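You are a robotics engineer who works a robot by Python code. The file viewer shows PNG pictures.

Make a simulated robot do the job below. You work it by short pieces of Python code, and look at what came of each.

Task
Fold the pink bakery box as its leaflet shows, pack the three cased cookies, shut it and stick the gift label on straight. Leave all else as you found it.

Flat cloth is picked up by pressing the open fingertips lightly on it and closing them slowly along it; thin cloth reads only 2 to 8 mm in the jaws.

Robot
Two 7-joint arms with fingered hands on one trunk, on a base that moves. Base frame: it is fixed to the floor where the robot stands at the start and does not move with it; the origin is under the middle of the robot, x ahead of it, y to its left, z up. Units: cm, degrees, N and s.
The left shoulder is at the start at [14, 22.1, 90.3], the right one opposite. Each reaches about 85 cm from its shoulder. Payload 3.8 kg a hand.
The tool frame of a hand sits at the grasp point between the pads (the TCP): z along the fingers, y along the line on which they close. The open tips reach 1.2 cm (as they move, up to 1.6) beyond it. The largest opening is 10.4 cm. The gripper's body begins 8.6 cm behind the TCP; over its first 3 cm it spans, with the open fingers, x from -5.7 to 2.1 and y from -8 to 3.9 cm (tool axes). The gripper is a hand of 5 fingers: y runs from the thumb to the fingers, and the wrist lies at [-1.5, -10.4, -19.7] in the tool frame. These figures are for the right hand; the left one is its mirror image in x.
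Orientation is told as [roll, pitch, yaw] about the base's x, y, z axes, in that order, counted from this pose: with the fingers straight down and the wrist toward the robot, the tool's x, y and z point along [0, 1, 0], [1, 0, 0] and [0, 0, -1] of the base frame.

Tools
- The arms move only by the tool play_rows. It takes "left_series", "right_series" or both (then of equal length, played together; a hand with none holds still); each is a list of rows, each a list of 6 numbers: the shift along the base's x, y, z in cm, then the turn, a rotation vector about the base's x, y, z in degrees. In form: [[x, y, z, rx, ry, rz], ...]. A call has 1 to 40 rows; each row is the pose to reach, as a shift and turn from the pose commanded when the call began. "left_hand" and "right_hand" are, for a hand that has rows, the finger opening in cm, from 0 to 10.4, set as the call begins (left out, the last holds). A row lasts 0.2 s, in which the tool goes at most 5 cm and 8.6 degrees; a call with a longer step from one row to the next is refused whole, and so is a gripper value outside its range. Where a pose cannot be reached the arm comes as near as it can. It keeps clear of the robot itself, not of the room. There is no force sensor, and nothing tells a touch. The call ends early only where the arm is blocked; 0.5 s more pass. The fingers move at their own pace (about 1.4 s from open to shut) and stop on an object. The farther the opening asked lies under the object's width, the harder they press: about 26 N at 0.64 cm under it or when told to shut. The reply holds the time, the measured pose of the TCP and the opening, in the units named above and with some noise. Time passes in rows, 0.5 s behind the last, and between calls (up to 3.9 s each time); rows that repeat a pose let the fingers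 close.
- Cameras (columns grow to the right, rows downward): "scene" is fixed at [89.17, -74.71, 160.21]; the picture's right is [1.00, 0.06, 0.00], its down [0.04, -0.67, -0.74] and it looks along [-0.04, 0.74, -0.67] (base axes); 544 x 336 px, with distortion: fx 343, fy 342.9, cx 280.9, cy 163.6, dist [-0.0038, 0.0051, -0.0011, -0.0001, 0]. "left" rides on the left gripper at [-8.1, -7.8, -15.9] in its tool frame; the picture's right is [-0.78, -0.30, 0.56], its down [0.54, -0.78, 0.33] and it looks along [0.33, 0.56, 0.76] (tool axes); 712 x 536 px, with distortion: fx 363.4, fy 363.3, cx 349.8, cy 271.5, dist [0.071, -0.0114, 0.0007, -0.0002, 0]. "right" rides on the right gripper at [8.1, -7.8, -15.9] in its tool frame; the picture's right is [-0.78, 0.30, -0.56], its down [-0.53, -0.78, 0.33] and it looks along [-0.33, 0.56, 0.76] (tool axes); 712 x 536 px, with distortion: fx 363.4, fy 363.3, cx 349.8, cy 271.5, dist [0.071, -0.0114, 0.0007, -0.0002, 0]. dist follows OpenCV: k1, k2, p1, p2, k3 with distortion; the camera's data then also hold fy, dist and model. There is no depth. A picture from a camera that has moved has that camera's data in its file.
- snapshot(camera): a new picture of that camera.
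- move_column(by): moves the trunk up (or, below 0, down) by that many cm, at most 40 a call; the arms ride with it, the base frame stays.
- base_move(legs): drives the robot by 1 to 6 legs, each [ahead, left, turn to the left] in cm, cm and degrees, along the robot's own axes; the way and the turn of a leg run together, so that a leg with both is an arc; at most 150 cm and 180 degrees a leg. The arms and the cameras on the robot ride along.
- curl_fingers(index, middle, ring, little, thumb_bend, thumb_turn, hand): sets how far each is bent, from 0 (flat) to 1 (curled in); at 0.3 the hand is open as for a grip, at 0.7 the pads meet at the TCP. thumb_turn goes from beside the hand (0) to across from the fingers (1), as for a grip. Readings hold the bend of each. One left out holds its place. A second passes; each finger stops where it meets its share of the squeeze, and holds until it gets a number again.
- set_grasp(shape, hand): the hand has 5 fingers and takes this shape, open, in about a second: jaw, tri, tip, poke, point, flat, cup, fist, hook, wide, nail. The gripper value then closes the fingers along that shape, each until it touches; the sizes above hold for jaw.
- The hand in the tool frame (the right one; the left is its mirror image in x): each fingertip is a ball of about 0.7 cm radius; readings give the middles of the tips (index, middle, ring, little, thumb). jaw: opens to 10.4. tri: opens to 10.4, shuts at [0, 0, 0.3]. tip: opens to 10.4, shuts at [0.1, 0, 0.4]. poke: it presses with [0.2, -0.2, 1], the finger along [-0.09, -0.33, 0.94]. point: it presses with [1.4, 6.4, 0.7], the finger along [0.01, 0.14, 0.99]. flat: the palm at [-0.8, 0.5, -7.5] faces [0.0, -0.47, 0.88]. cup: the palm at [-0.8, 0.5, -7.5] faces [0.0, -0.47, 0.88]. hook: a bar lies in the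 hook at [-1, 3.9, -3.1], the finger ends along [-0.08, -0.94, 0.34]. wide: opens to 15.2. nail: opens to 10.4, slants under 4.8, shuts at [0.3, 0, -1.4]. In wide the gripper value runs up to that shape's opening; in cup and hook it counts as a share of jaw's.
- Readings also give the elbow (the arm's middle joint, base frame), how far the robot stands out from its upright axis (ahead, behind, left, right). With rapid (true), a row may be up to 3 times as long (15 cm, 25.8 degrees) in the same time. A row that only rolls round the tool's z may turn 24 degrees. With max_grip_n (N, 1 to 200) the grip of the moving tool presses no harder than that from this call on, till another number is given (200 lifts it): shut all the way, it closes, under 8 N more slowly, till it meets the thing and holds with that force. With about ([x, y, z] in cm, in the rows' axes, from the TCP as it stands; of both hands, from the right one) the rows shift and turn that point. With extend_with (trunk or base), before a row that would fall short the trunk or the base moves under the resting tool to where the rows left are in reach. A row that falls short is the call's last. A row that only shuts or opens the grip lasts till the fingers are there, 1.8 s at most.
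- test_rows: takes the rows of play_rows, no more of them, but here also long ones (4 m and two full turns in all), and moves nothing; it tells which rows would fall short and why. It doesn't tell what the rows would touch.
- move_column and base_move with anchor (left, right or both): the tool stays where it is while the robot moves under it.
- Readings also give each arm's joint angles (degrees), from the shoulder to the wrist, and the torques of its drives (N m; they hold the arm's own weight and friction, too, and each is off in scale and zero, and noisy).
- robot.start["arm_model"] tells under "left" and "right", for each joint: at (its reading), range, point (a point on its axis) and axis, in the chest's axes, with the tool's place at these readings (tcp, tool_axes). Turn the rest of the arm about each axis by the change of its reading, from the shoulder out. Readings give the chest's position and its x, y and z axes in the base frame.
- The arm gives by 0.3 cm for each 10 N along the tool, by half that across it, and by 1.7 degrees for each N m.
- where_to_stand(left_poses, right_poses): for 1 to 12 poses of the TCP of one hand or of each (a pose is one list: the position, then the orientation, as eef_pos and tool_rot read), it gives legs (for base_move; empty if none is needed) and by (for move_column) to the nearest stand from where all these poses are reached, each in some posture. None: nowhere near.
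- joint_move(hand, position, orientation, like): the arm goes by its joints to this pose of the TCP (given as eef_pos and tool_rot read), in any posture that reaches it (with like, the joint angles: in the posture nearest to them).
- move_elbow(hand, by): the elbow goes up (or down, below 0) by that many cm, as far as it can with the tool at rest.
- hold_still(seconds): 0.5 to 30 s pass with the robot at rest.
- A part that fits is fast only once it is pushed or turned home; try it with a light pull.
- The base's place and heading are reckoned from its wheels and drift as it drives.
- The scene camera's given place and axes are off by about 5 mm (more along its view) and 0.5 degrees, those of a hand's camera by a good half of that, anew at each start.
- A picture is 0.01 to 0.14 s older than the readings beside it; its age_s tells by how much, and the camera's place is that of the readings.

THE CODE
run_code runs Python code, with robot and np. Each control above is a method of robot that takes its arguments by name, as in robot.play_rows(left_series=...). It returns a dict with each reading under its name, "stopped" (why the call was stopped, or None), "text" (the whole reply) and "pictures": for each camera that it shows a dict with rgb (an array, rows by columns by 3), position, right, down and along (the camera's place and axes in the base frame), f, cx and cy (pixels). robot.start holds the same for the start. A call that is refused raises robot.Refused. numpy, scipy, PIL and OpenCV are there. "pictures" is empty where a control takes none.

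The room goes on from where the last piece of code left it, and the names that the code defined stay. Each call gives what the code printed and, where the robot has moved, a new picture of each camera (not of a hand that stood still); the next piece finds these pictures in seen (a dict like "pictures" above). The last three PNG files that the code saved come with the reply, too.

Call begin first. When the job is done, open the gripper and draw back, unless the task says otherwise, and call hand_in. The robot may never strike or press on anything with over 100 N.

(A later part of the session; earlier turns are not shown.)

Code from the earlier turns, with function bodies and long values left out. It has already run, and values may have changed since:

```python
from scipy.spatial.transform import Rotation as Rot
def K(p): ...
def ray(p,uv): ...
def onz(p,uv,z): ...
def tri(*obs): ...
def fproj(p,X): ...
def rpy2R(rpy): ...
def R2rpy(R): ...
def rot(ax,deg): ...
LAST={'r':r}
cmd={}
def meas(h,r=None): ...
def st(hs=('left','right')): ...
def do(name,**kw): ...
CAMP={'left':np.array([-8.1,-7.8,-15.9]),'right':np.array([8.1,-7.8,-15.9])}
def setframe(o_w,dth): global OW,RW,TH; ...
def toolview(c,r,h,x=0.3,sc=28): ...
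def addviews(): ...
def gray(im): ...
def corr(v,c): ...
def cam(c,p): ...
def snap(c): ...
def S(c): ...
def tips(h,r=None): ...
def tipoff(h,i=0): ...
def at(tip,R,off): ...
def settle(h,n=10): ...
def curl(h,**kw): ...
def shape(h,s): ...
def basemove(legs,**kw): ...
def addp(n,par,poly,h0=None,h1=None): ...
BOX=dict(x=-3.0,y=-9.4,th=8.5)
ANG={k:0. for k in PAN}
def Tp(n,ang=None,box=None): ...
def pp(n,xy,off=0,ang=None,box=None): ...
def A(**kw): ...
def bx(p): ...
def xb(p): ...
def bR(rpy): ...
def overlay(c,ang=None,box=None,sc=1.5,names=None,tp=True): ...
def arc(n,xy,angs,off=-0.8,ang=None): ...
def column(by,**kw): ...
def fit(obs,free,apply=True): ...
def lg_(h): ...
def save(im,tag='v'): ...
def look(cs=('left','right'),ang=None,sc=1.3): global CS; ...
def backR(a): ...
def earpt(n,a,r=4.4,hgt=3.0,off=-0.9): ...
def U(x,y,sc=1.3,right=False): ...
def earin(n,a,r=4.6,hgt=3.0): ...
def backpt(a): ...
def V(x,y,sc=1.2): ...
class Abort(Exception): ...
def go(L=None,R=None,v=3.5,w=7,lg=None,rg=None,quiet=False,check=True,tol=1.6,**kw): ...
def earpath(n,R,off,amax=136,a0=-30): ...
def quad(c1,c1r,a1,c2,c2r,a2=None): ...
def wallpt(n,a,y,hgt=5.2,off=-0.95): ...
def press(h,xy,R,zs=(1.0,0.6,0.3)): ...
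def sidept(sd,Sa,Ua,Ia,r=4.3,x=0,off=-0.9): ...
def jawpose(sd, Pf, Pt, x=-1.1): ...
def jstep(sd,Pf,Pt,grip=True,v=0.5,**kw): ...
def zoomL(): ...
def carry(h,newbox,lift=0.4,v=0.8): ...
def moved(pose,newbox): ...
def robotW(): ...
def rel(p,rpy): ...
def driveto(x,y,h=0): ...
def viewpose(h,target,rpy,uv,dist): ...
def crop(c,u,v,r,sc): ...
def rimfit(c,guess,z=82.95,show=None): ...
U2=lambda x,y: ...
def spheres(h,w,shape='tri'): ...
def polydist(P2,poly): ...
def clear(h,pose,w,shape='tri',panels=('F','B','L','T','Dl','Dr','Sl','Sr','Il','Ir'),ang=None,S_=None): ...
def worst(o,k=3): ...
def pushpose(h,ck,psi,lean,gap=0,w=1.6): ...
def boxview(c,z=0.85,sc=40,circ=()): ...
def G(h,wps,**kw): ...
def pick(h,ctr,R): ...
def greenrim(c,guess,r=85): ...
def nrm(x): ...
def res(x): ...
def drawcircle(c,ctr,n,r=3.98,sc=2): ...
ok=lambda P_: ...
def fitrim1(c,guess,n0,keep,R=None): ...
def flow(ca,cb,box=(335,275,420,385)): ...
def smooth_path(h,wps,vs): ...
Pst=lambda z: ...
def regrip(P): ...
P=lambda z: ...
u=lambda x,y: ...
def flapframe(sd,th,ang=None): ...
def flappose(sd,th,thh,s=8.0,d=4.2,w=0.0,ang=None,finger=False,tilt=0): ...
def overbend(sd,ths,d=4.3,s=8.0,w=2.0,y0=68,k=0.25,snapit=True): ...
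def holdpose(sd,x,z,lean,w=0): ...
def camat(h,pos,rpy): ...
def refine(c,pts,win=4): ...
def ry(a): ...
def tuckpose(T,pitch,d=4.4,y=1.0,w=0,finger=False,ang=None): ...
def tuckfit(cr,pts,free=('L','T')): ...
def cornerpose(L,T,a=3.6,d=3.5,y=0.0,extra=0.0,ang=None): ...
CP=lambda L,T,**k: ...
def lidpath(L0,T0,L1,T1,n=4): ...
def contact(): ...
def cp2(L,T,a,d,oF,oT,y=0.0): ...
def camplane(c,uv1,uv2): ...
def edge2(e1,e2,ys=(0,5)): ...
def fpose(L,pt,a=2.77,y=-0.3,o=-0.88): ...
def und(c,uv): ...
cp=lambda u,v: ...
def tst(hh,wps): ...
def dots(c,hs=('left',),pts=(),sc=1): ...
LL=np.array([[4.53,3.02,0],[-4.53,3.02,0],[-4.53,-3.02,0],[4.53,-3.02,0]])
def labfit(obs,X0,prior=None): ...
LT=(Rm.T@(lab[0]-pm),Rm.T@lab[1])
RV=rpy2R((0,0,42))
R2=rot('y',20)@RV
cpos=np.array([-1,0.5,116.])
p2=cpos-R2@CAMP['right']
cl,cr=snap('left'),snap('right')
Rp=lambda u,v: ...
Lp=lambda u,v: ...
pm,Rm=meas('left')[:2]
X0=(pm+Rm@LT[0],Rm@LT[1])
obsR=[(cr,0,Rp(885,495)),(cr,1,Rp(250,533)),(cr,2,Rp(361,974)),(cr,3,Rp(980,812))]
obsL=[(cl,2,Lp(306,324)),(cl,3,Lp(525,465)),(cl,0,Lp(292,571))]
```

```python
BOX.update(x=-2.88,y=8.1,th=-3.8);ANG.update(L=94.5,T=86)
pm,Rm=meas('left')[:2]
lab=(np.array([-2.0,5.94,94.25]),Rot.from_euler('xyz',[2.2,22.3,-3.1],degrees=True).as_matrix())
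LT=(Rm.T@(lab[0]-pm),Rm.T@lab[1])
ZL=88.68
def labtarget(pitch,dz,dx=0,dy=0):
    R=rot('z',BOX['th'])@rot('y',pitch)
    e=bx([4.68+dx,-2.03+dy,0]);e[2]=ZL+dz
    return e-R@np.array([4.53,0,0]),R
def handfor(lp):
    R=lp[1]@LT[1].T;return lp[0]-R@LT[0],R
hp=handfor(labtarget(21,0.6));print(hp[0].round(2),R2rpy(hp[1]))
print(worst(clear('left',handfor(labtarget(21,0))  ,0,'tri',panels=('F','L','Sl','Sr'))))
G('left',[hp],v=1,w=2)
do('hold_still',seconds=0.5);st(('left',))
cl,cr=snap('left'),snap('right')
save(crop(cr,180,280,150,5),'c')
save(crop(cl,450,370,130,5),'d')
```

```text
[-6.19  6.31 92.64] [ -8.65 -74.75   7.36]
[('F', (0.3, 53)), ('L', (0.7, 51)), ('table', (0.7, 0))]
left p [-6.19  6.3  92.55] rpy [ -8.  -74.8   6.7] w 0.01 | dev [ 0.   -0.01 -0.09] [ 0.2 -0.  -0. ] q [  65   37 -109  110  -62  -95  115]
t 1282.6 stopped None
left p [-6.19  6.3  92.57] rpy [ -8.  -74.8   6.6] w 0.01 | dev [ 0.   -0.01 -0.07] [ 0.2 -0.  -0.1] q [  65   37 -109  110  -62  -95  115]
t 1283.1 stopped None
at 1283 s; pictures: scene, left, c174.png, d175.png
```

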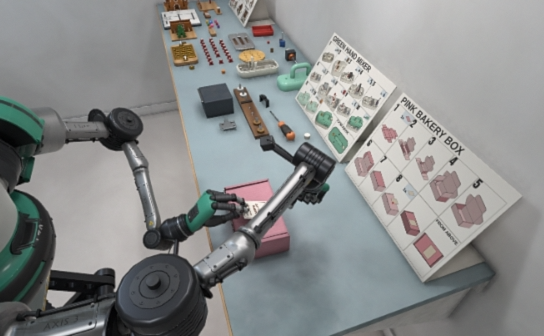

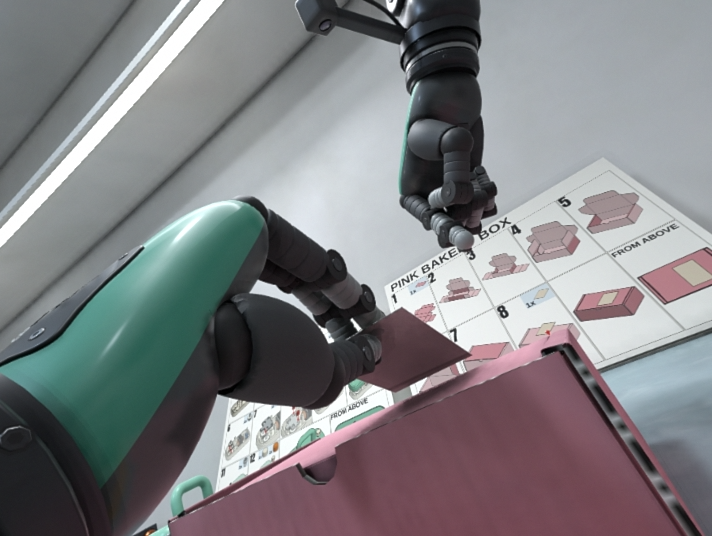

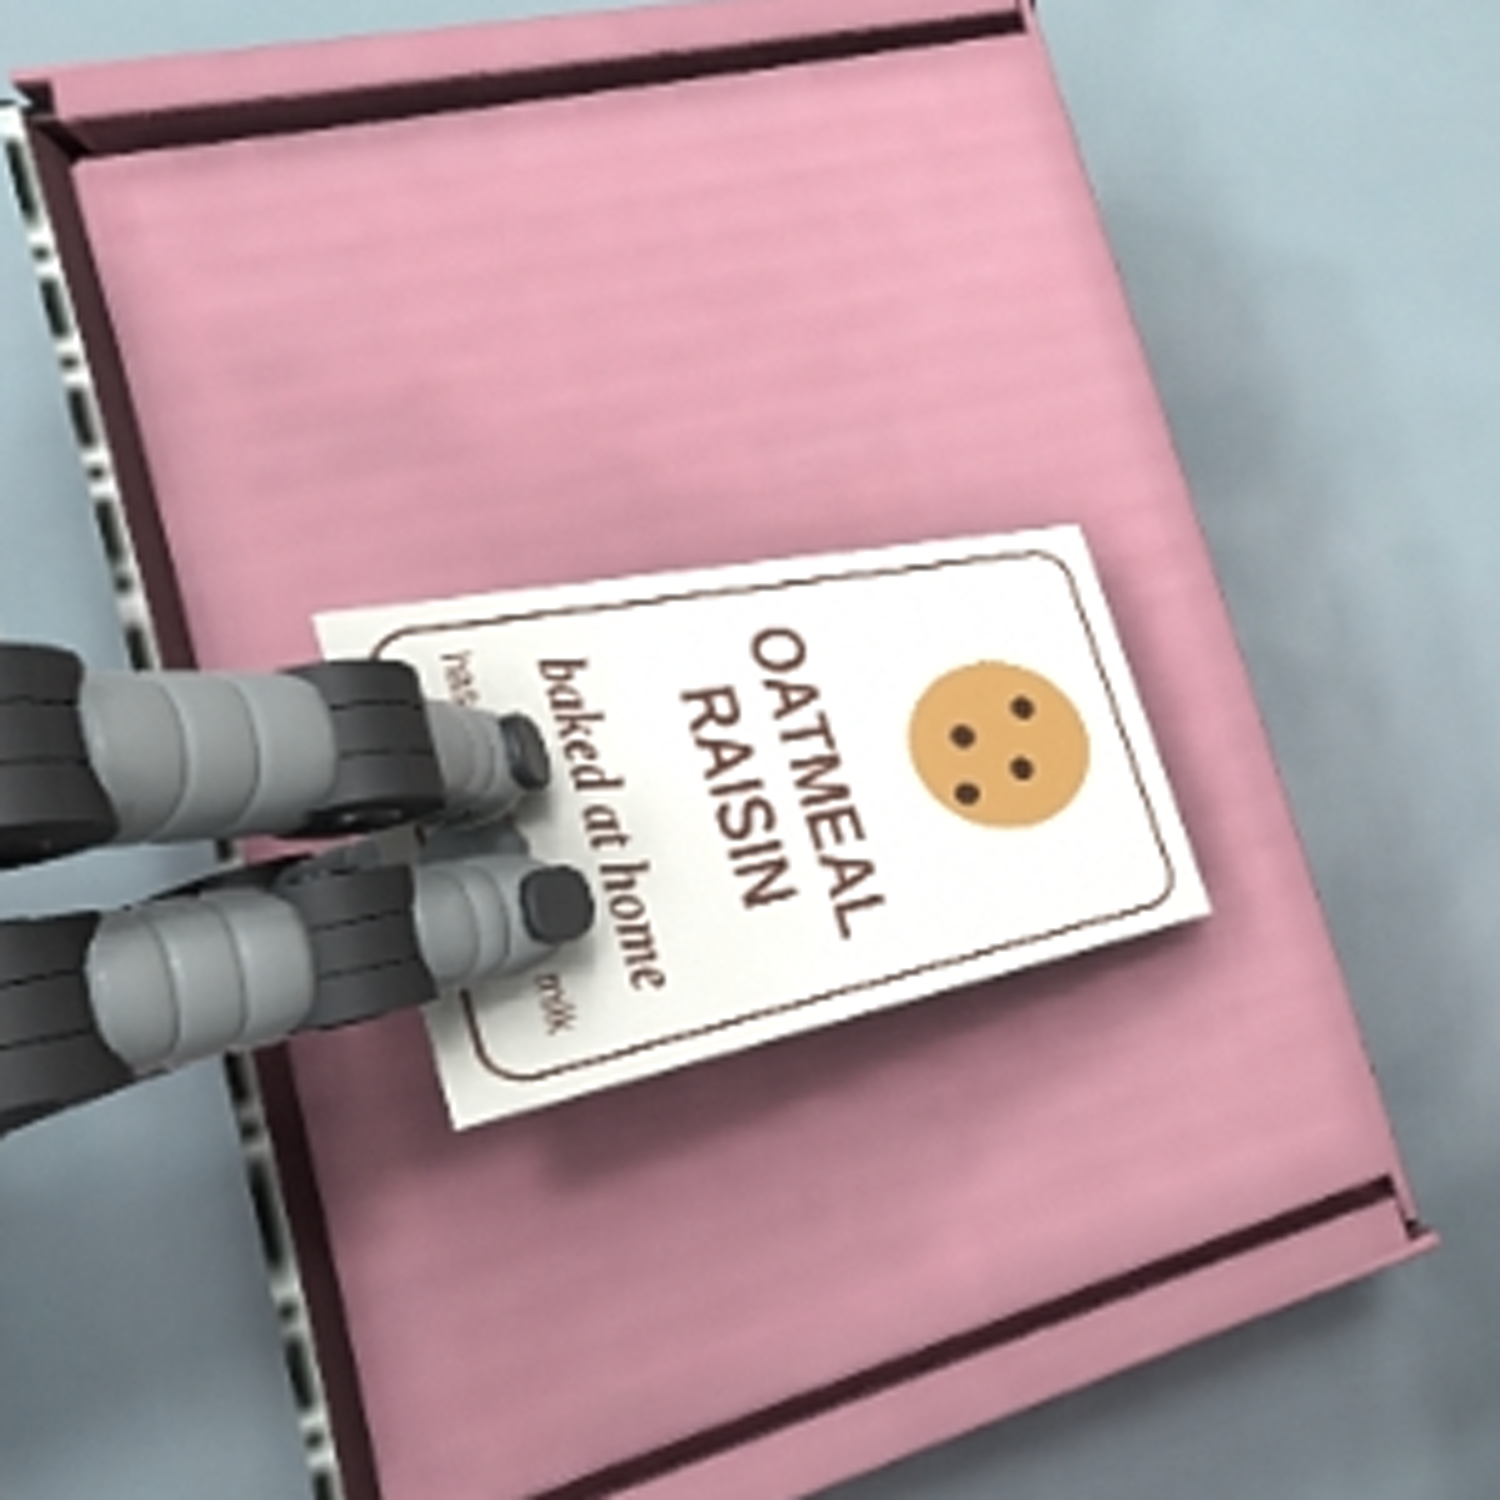

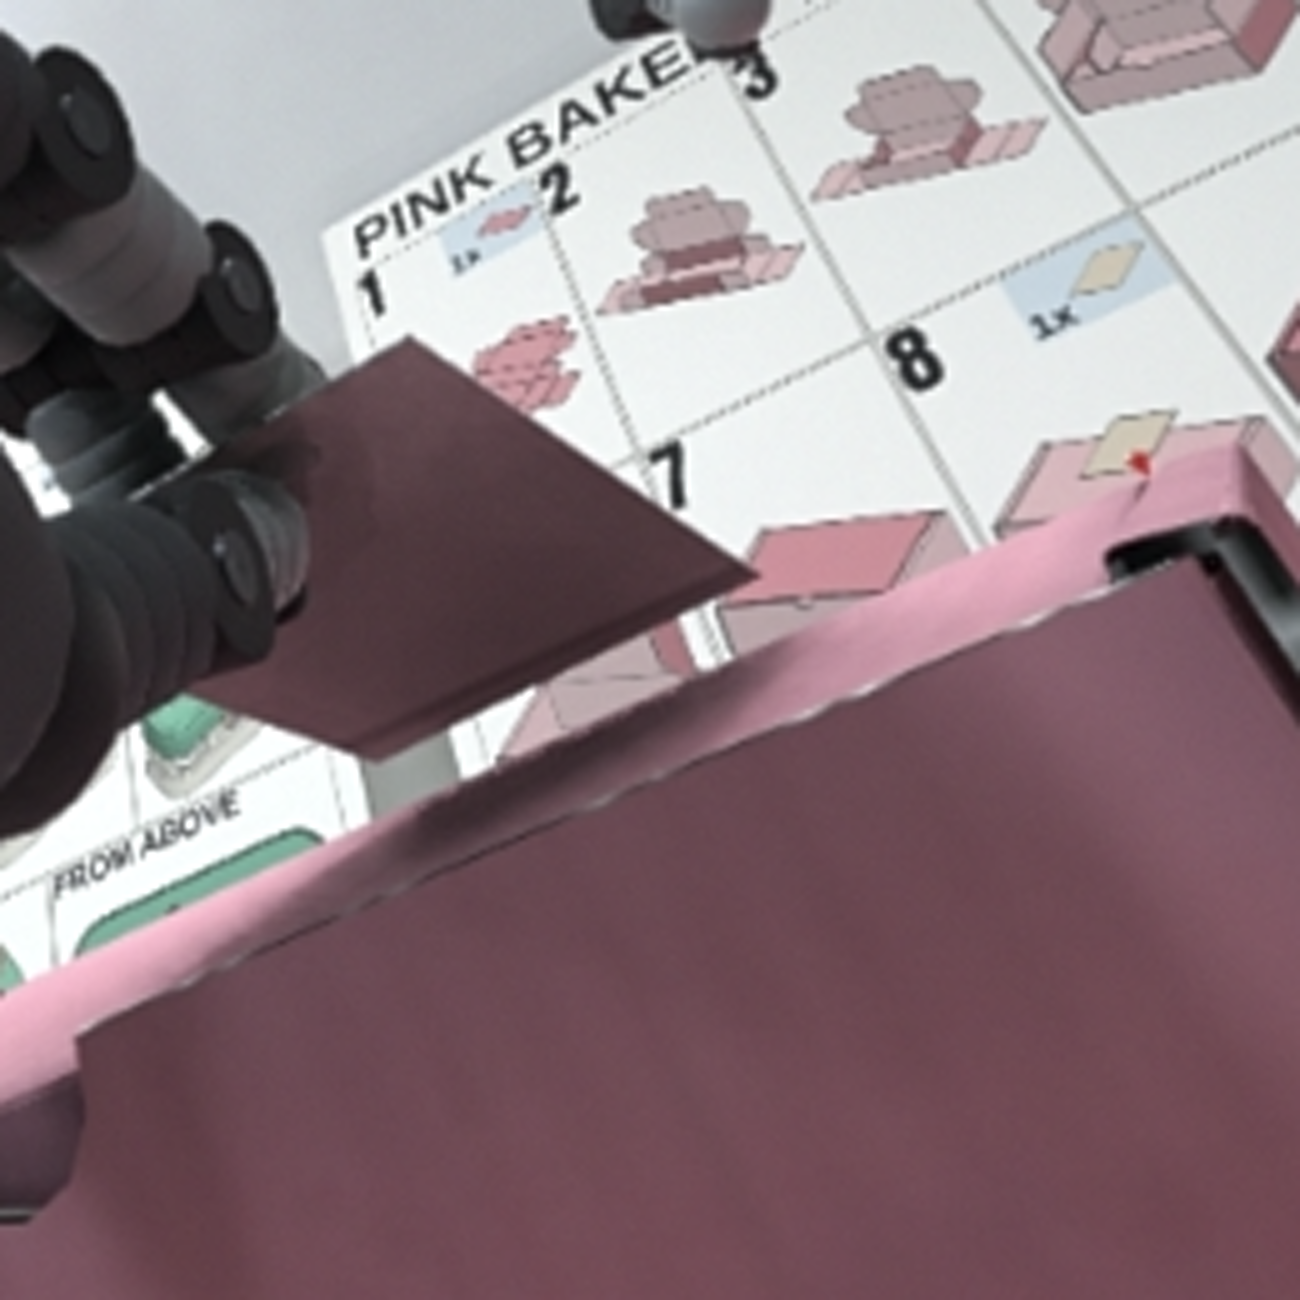

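```python
Rp=lambda u,v:np.array([30+(u+.5)/5-.5,130+(v+.5)/5-.5]);Lp=lambda u,v:np.array([320+(u+.5)/5-.5,240+(v+.5)/5-.5])
pm,Rm=meas('left')[:2]
X0=(pm+Rm@LT[0],Rm@LT[1])
obsR=[(cr,0,Rp(1080,524)),(cr,1,Rp(313,616)),(cr,2,Rp(455,1131)),(cr,3,Rp(1212,913))]
obsL=[(cl,2,Lp(408,335)),(cl,3,Lp(761,575)),(cl,0,Lp(376,760))]
la=labfit(obsR,X0);lab=labfit(obsR+obsL,X0)
for l_ in (la,lab): print(np.round([xb(l_[0]+l_[1]@q) for q in LL],2).tolist())
print('box',xb(onz(cr,Rp(10,72),88.75)).round(2),xb(onz(cr,Rp(1438,1241),88.75)).round(2),xb(onz(cr,Rp(73,163),88.4)).round(2),xb(onz(cr,Rp(1392,1173),88.72)).round(2))
# height of the lid's back edge in the left picture
for uv in [(200,905),(700,675),(1100,502)]:
    o_,d_=ray(cl,Lp(*uv));ex=bx([1,0,0])-bx([0,0,0]);t=(bx([6.3,0,0])-o_)@ex/(d_@ex);print(xb(o_+t*d_).round(2),(o_+t*d_)[2].round(2))
print([tri((cr,a[2]),(cl,b[2])) for a,b in [(obsR[3],obsL[1]),(obsR[0],obsL[2])]])
```

```text
label [-2.57  6.04 90.79] [-0.2 20.5 -2.4] res [ 0.   0.   0.  -0.  -0.   0.  -0.  -0.1]
label [-2.54  6.02 91.01] [-0.9 21.  -2.3] res [ 0.1 -0.5 -1.  -0.9 -0.4 -0.1  0.7 -0.4  0.8 -0.   0.8 -0.4  0.5  0.4]
[[4.61, 1.09, 6.86], [-3.87, 0.88, 10.03], [-3.72, -5.16, 10.05], [4.77, -4.95, 6.88]]
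[[4.61, 1.07, 7.01], [-3.85, 0.85, 10.26], [-3.66, -5.19, 10.35], [4.8, -4.97, 7.1]]
box [-6.5  10.39  6.42] [  6.49 -10.33   6.42] [-6.21  9.23  6.07] [ 6.16 -9.22  6.39]
[6.3  5.76 6.25] 88.58
[ 6.3  -3.13  6.27] 88.6
[ 6.3  -8.7   6.24] 88.57
[(array([ 1.52,  2.84, 89.43]), [0.03, 0.03]), (array([ 1.76,  8.84, 89.38]), [0.03, 0.03])]
at 1283 s; pictures: none, as the robot has not moved
```

```python
lab=(np.array([-2.55,6.03,91.0]),Rot.from_euler('xyz',[-0.5,20.8,-2.35],degrees=True).as_matrix())
pc,Rc=cmd['left'];LT=(Rc.T@(lab[0]-pc),Rc.T@lab[1]);ZL=88.58
hp=handfor(labtarget(20.5,0.25,dx=-0.05));print(hp[0].round(2),R2rpy(hp[1]))
G('left',[hp],v=0.4,w=1)
do('hold_still',seconds=0.5);st(('left',))
cl,cr=snap('left'),snap('right')
save(crop(cr,180,280,150,5),'c')
save(crop(cl,450,370,130,5),'d')
```

```text
[-6.27  6.42 92.04] [ -7.04 -75.12   4.18]
left p [-6.23  6.41 91.96] rpy [ -7.8 -75.2   4.7] w 0.01 | dev [ 0.04 -0.01 -0.08] [-0.2 -0.1 -0.2] q [  65   38 -109  109  -64  -94  117]
t 1284.2 stopped None
left p [-6.22  6.42 91.98] rpy [ -7.7 -75.2   4.7] w 0.01 | dev [ 0.05 -0.   -0.06] [-0.2 -0.1 -0.1] q [  65   38 -109  110  -64  -94  117]
t 1284.7 stopped None
at 1285 s; pictures: scene, left, c176.png, d177.png
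```

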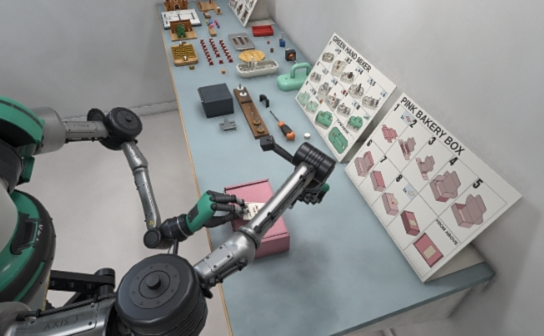

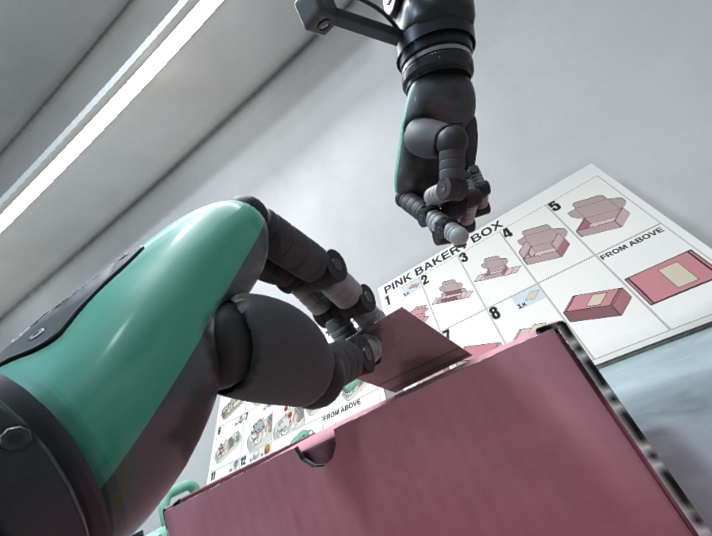

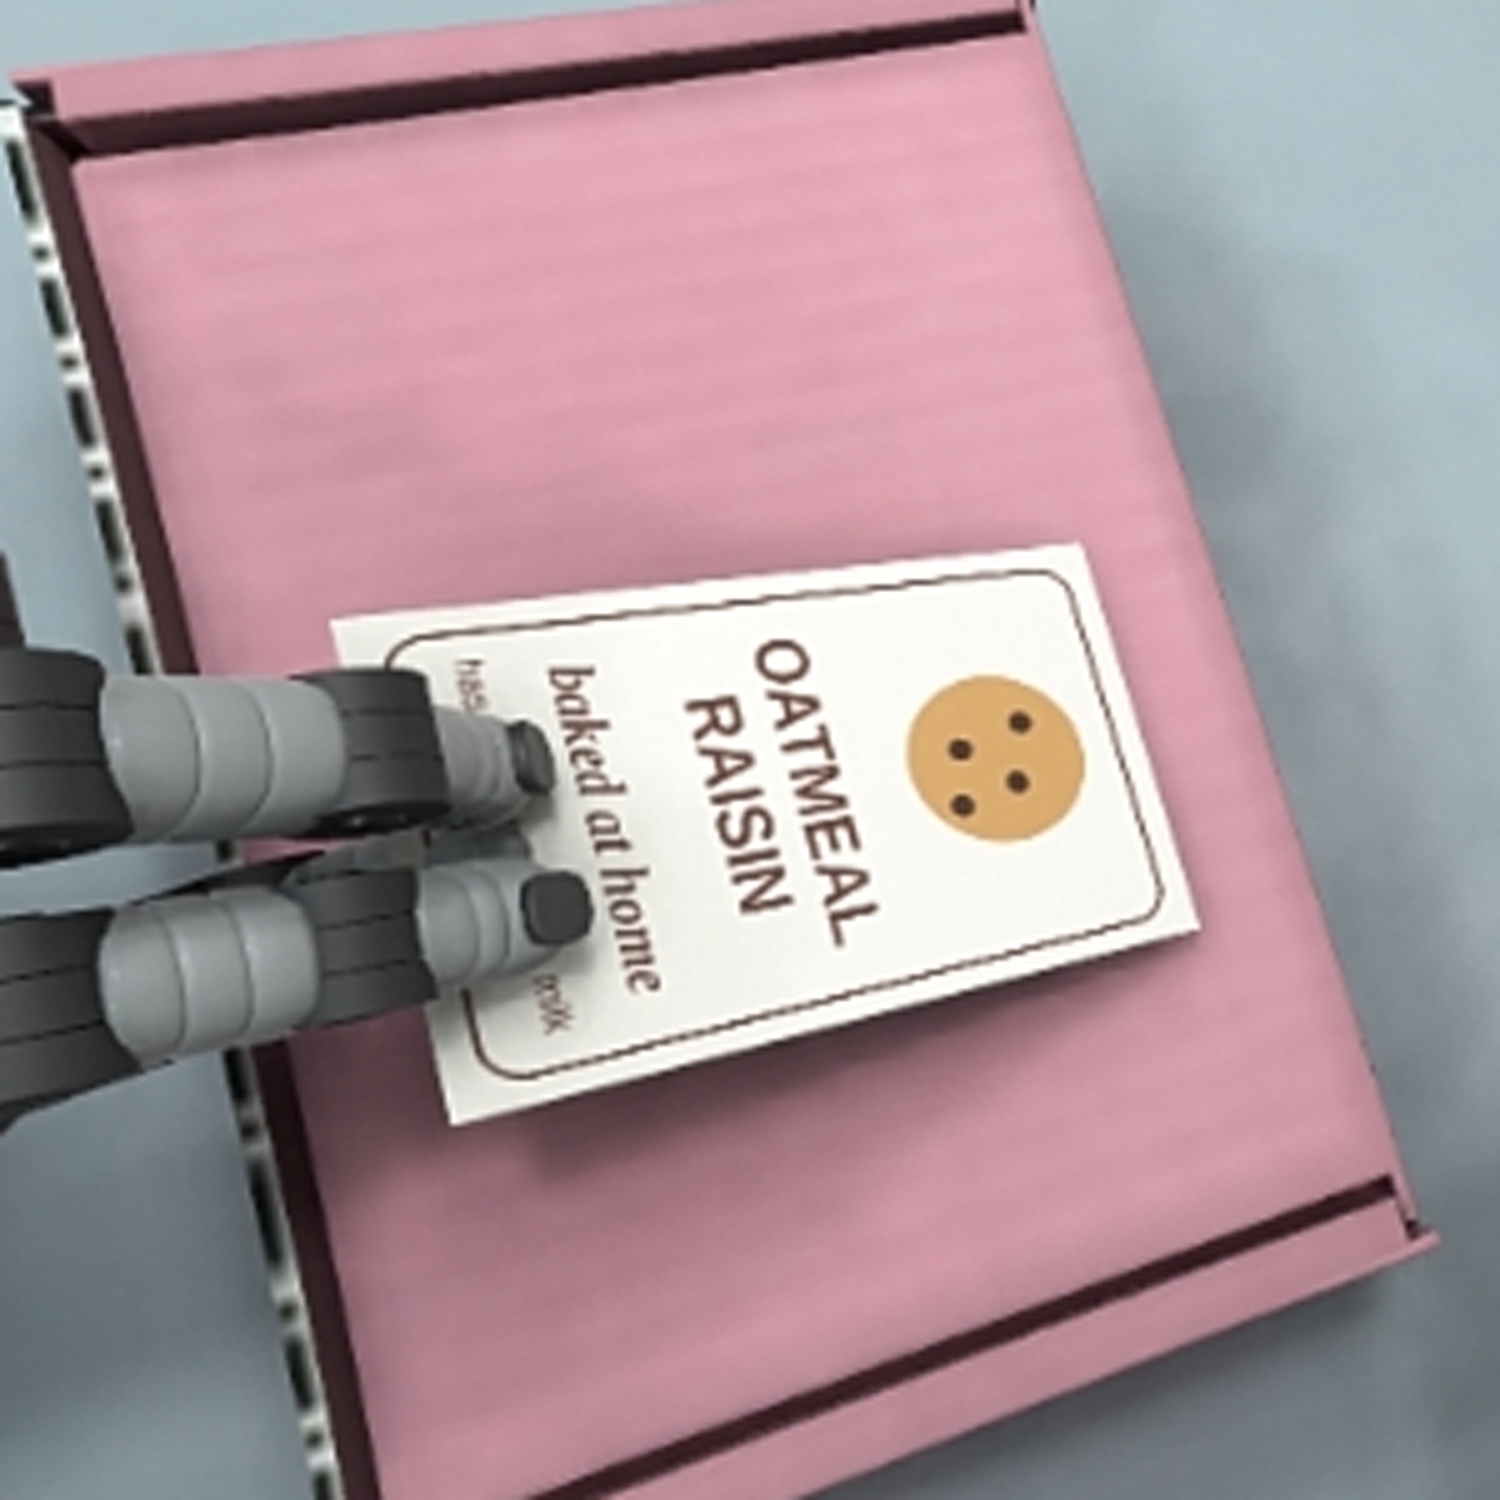

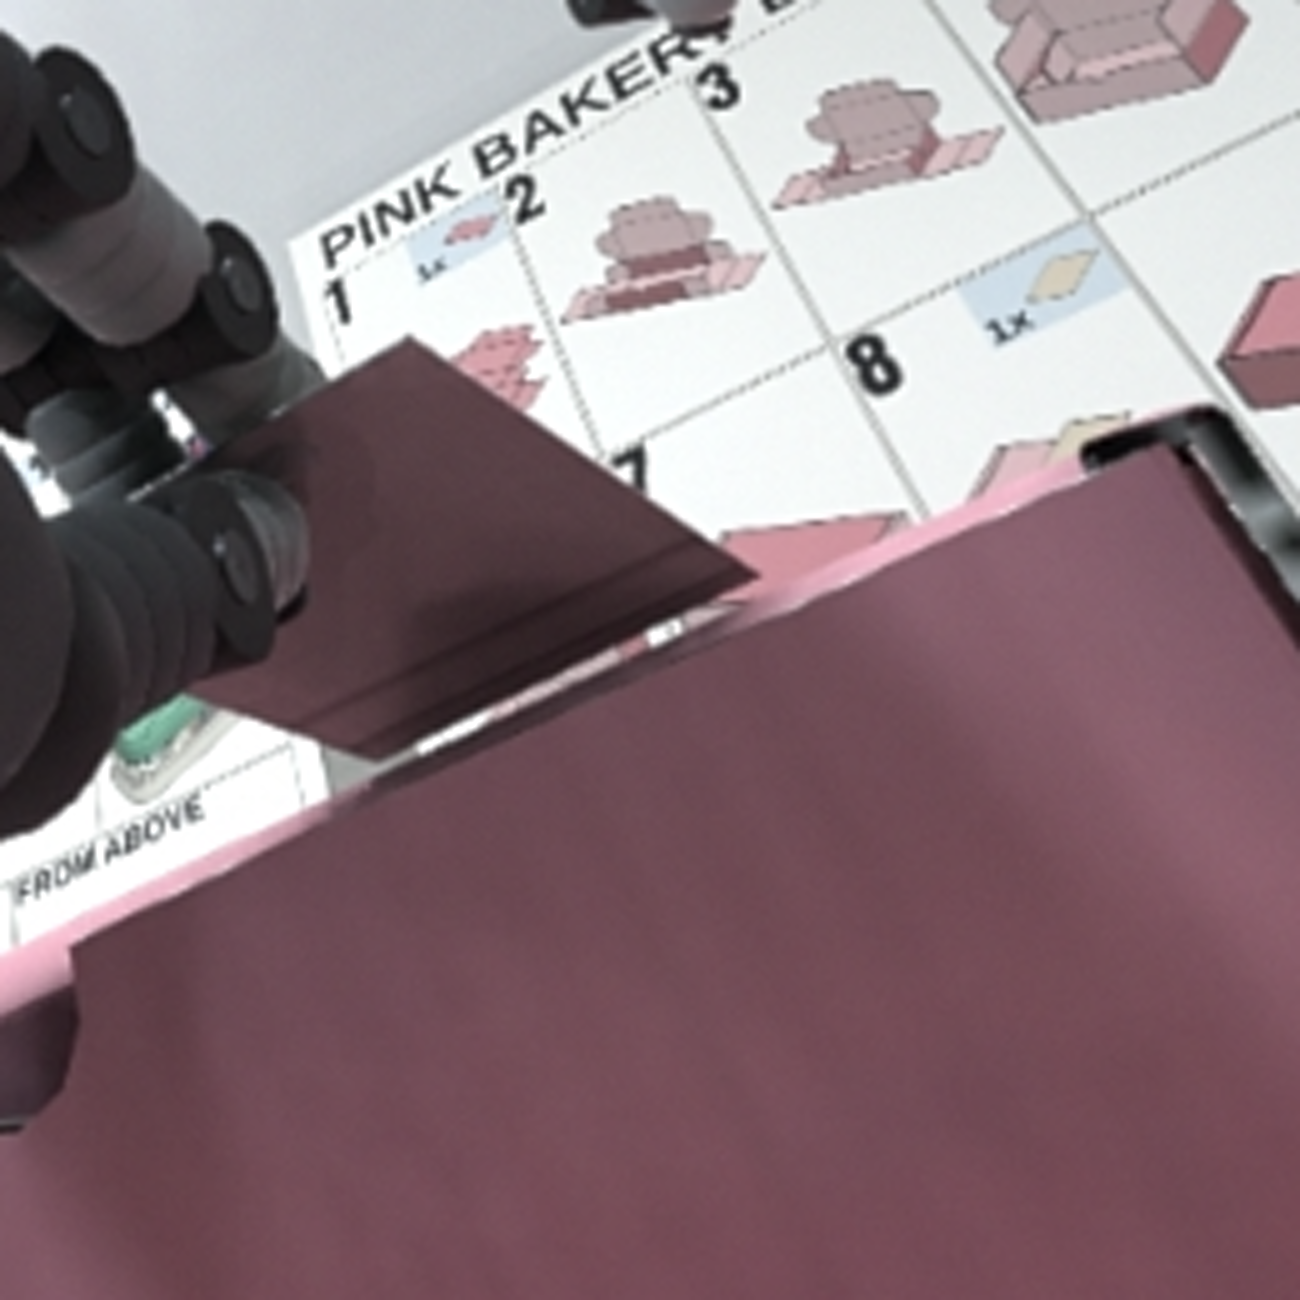

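```python
pm,Rm=meas('left')[:2]
X0=(pm+Rm@LT[0],Rm@LT[1])
obsR=[(cr,0,Rp(1081,543)),(cr,1,Rp(330,621)),(cr,2,Rp(451,1126)),(cr,3,Rp(1200,929))]
obsL=[(cl,2,Lp(408,335)),(cl,3,Lp(761,576)),(cl,0,Lp(376,761))]
la=labfit(obsR,X0);lab=labfit(obsR+obsL,X0)
for l_ in (la,lab): print(np.round([xb(l_[0]+l_[1]@q) for q in LL],2).tolist())
print('far edge on lid',xb(onz(cr,Rp(1081,543),88.8)).round(2),xb(onz(cr,Rp(1200,929),88.9)).round(2))
print('lid back edge',[xb(onz(cr,Rp(*q),88.68)).round(2) for q in [(1050,70),(1195,540),(1385,1130)]])
print('lid front edge',[xb(onz(cr,Rp(*q),88.35)).round(2) for q in [(78,185),(195,640),(290,1080),(383,1490)]])
print('lid left edge',[xb(onz(cr,Rp(*q),z)).round(2) for q,z in [((100,160),88.35),((1000,38),88.68)]])
print(np.round([xb(t) for t in tips('left')],2))
```

```text
label [-2.66  6.07 90.18] [-0.4 20.3 -4. ] res [ 0.1  0.1 -0.  -0.  -0.   0.1 -0.1 -0.2]
label [-2.65  6.13 90.38] [-1.3 20.5 -3.8] res [-0.5 -1.3 -1.7 -1.6 -1.  -1.2  0.2 -1.7  2.4 -0.2  1.9 -1.1  1.9  0.4]
[[4.6, 1.0, 6.26], [-3.9, 1.02, 9.4], [-3.9, -5.02, 9.44], [4.6, -5.04, 6.29]]
[[4.58, 1.07, 6.4], [-3.91, 1.07, 9.57], [-3.86, -4.97, 9.71], [4.62, -4.97, 6.53]]
far edge on lid [4.57 0.94 6.47] [ 4.57 -5.09  6.57]
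lid back edge [array([6.3 , 8.59, 6.35]), array([6.19, 0.62, 6.35]), array([ 6.25, -8.62,  6.35])]
lid front edge [array([-6.23,  8.94,  6.02]), array([-6.21,  2.42,  6.02]), array([-6.28, -3.45,  6.02]), array([-6.22, -8.54,  6.02])]
lid left edge [array([-5.93,  9.26,  6.02]), array([5.72, 9.24, 6.35])]
[[ -2.68  -2.76  10.02]
 [ -2.73  -0.96  10.01]
 [ -9.64   0.48  10.85]
 [-10.14   1.69  10.74]
 [ -3.15  -2.     8.89]]
at 1285 s; pictures: none, as the robot has not moved
```

```python
p_,R_=cmd['left']
G('left',[(p_+[-0.02,0.03,-0.33],R_)],v=0.15,w=1)
PK=np.array([0.2,-0.2,1.0])
def press(x,y,z,R=R2):
    e=bx([x,y,0]);e[2]=z
    return (e-R@PK,R)
G('right',[press(4.6,-3,93),press(3.75,-2.03,88.58+0.31+0.8)],v=1.5)
do('hold_still',seconds=0.5);st()
cl,cr=snap('left'),snap('right')
print(xb(tips('right')[0]).round(2))
save(crop(cr,250,320,170,4),'c')
save(crop(cl,450,350,90,7),'d')
```

```text
left p [-6.22  6.36 91.62] rpy [ -7.7 -75.2   4.7] w 0.01 | dev [ 0.07 -0.1  -0.09] [-0.2 -0.1 -0.1] q [  64   37 -110  109  -64  -94  118]
t 1285.6 stopped None
right p [ 1.3   5.63 90.45] rpy [13.8 14.6 43.9] w 0.01 | dev [-0.04 -0.18 -0.08] [ 0.2 -0.   0.1] q [ 95   8 -96  53 104 -61   4]
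t 1287.7 stopped None
left p [-6.22  6.36 91.63] rpy [ -7.7 -75.2   4.7] w 0.01 | dev [ 0.07 -0.1  -0.08] [-0.2 -0.1 -0.1] q [  64   37 -109  109  -64  -94  117]
right p [ 1.3   5.62 90.49] rpy [13.8 14.6 43.9] w 0.01 | dev [-0.03 -0.19 -0.04] [ 0.2 -0.   0.1] q [ 95   8 -96  53 104 -61   4]
t 1288.2 stopped None
[ 4.13 -2.12  7.94]
at 1288 s; pictures: scene, right, left, c178.png, d179.png
```

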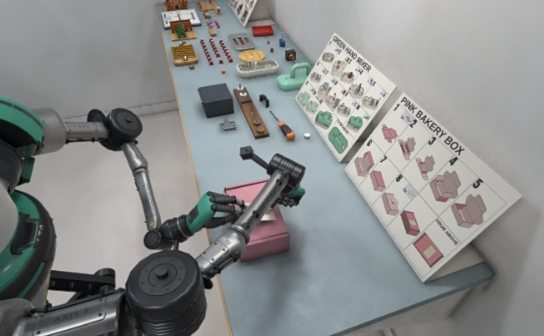

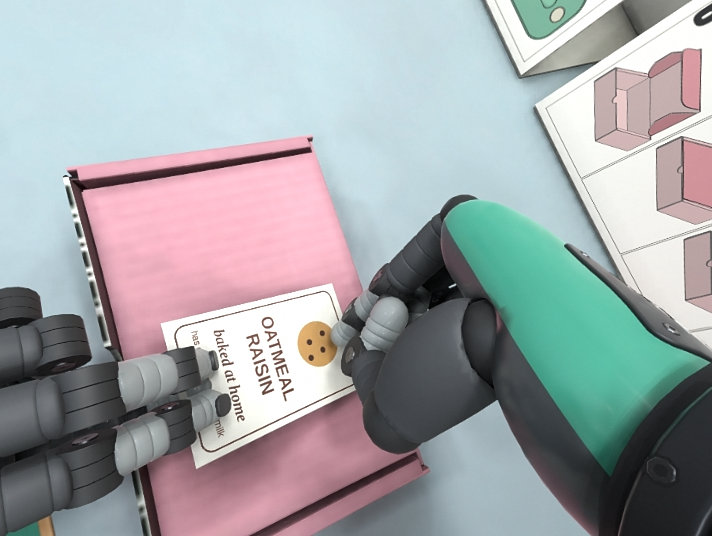

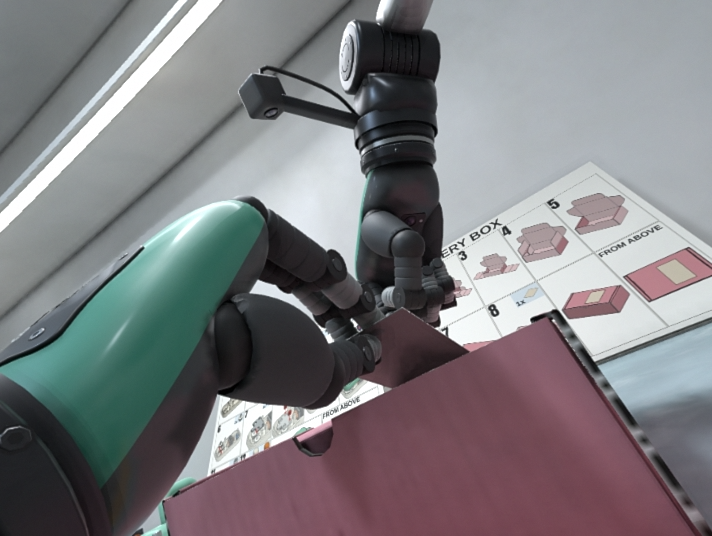

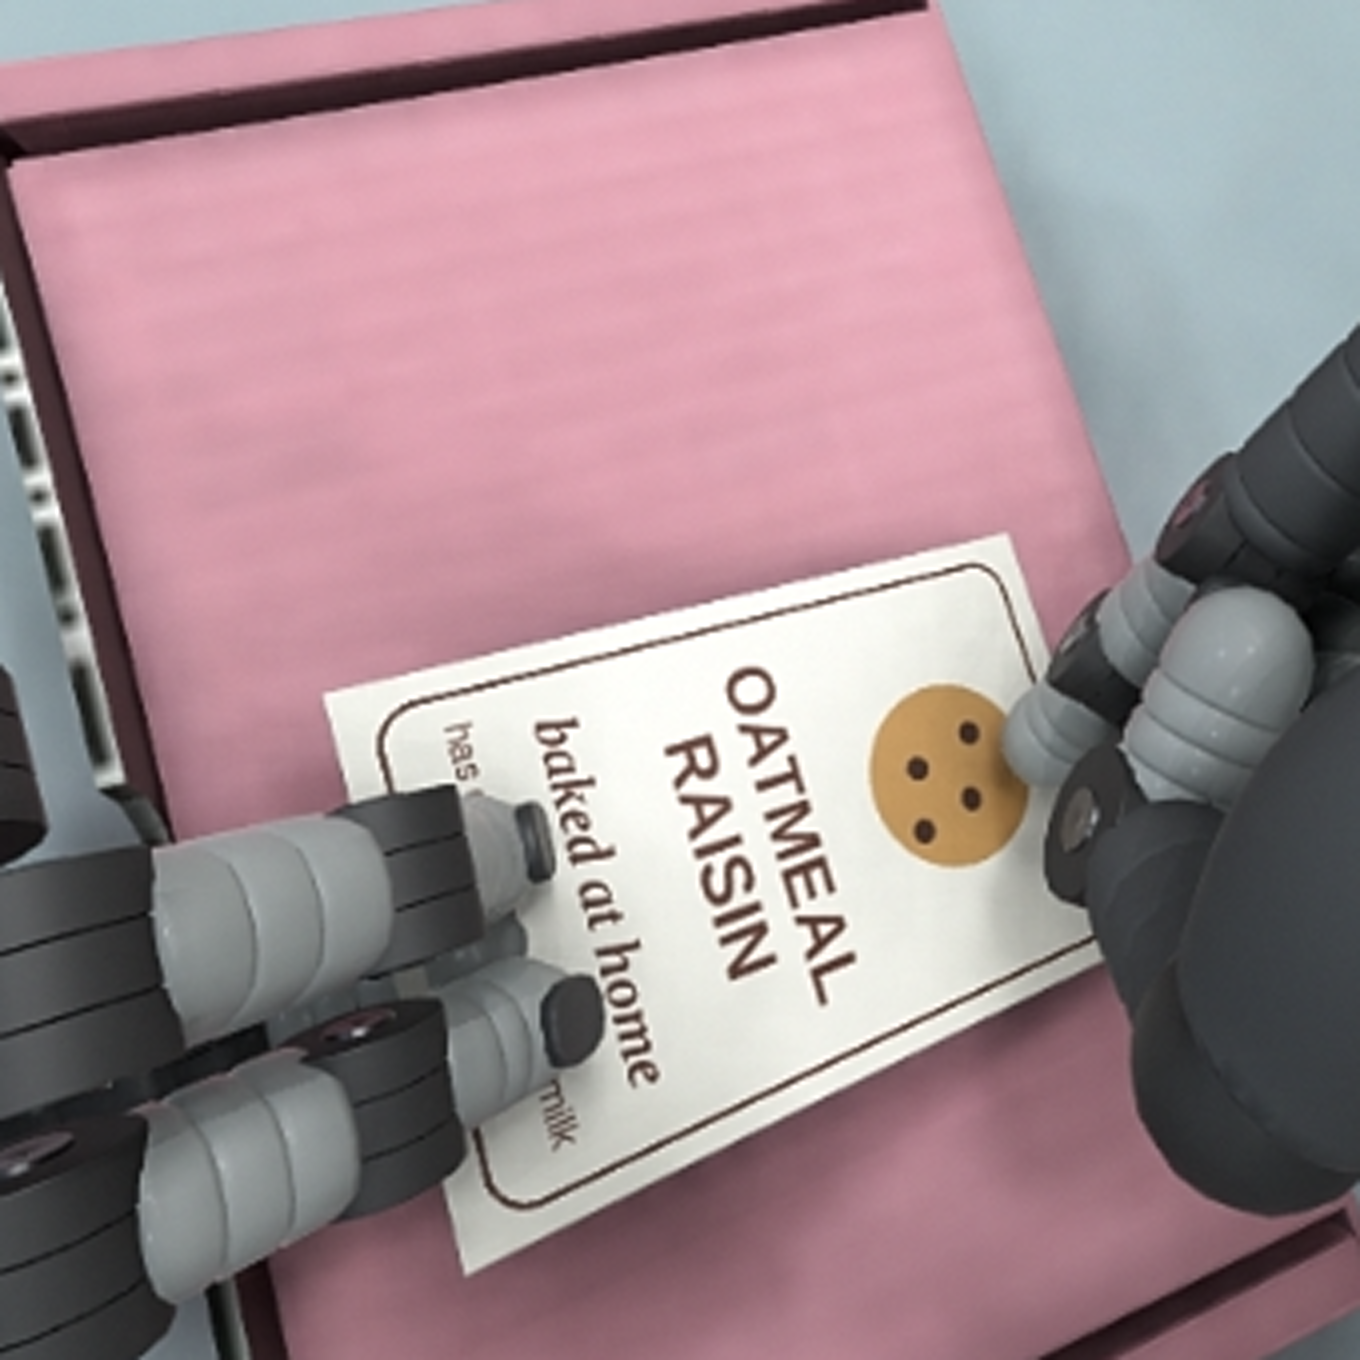

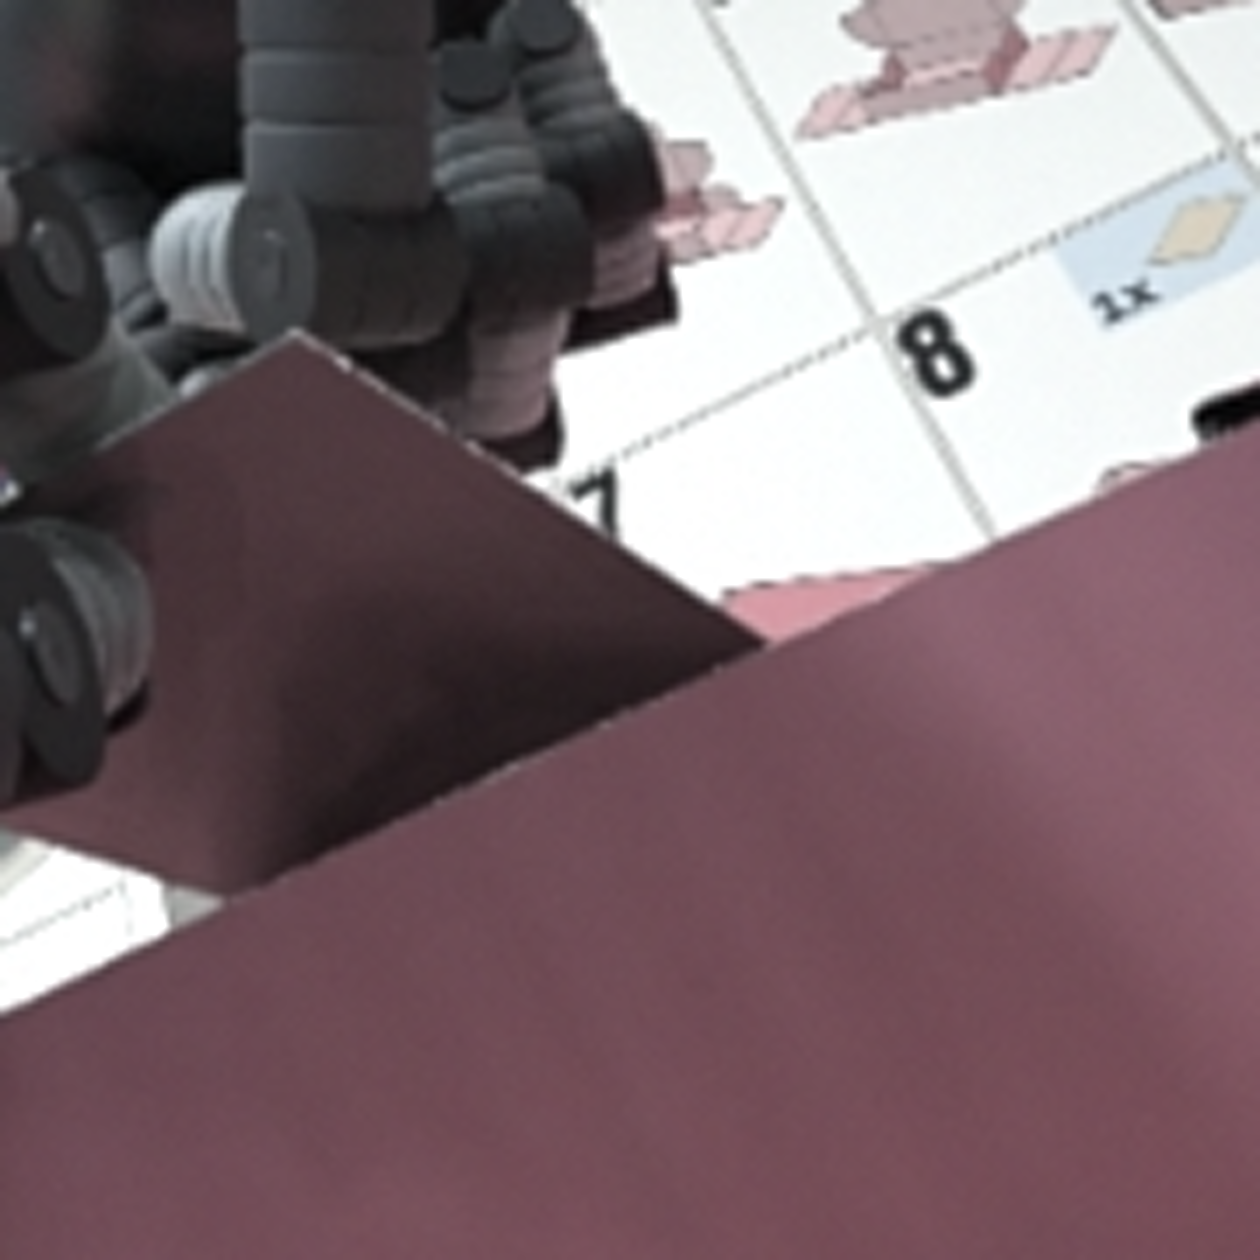

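```python
Rp=lambda u,v:np.array([80+(u+.5)/4-.5,150+(v+.5)/4-.5])
print('far-left corner',xb(onz(cr,Rp(1007,532),88.6)).round(2),'lid back',xb(onz(cr,Rp(1120,540),88.68)).round(2))
print('tip px',fproj(cr,tips('right')[0][None]),'seen',Rp(1052,738))
def pstep(x,y,z,R=R2):
    G('right',[press(x,y,z,R)],v=0.3,quiet=True);do('hold_still',seconds=0.5)
    r=LAST['r'];print(round(z,2),'dev',(meas('right')[0]-cmd['right'][0]).round(2),'tip',r['right_fingertips'][0],xb(tips('right')[0]).round(2),'tq',np.round(r['right_joint torques'],1),'| L',(meas('left')[0]-cmd['left'][0]).round(2))
for z in (89.3,89.0,88.8):
    pstep(3.62,-1.9,z)
cl,cr=snap('left'),snap('right')
save(crop(cr,250,320,170,4),'c')
```

```text
far-left corner [4.63 0.95 6.27] lid back [6.21 0.35 6.35]
tip px [[347.82 333.72]] seen [342.62 334.12]
89.3 dev [-0.05 -0.07  0.18] tip [0.15, -0.02, 0.28] [ 3.97 -1.86  7.77] tq [18.6 -0.2  6.4 -0.2  0.3  0.4  0. ] | L [ 0.07 -0.1  -0.08]
89.0 dev [ 0.08 -0.03  0.3 ] tip [0.32, 0.0, 0.3] [ 3.99 -1.68  7.6 ] tq [16.2 -0.1  4.9  0.3  0.2 -0.  -0.1] | L [ 0.05 -0.11 -0.09]
88.8 dev [0.03 0.01 0.47] tip [0.14, -0.06, 0.27] [ 4.03 -1.81  7.57] tq [14.9 -0.7  4.4  0.7  0.2 -0.  -0. ] | L [ 0.04 -0.11 -0.08]
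at 1292 s; pictures: scene, right, c180.png
```

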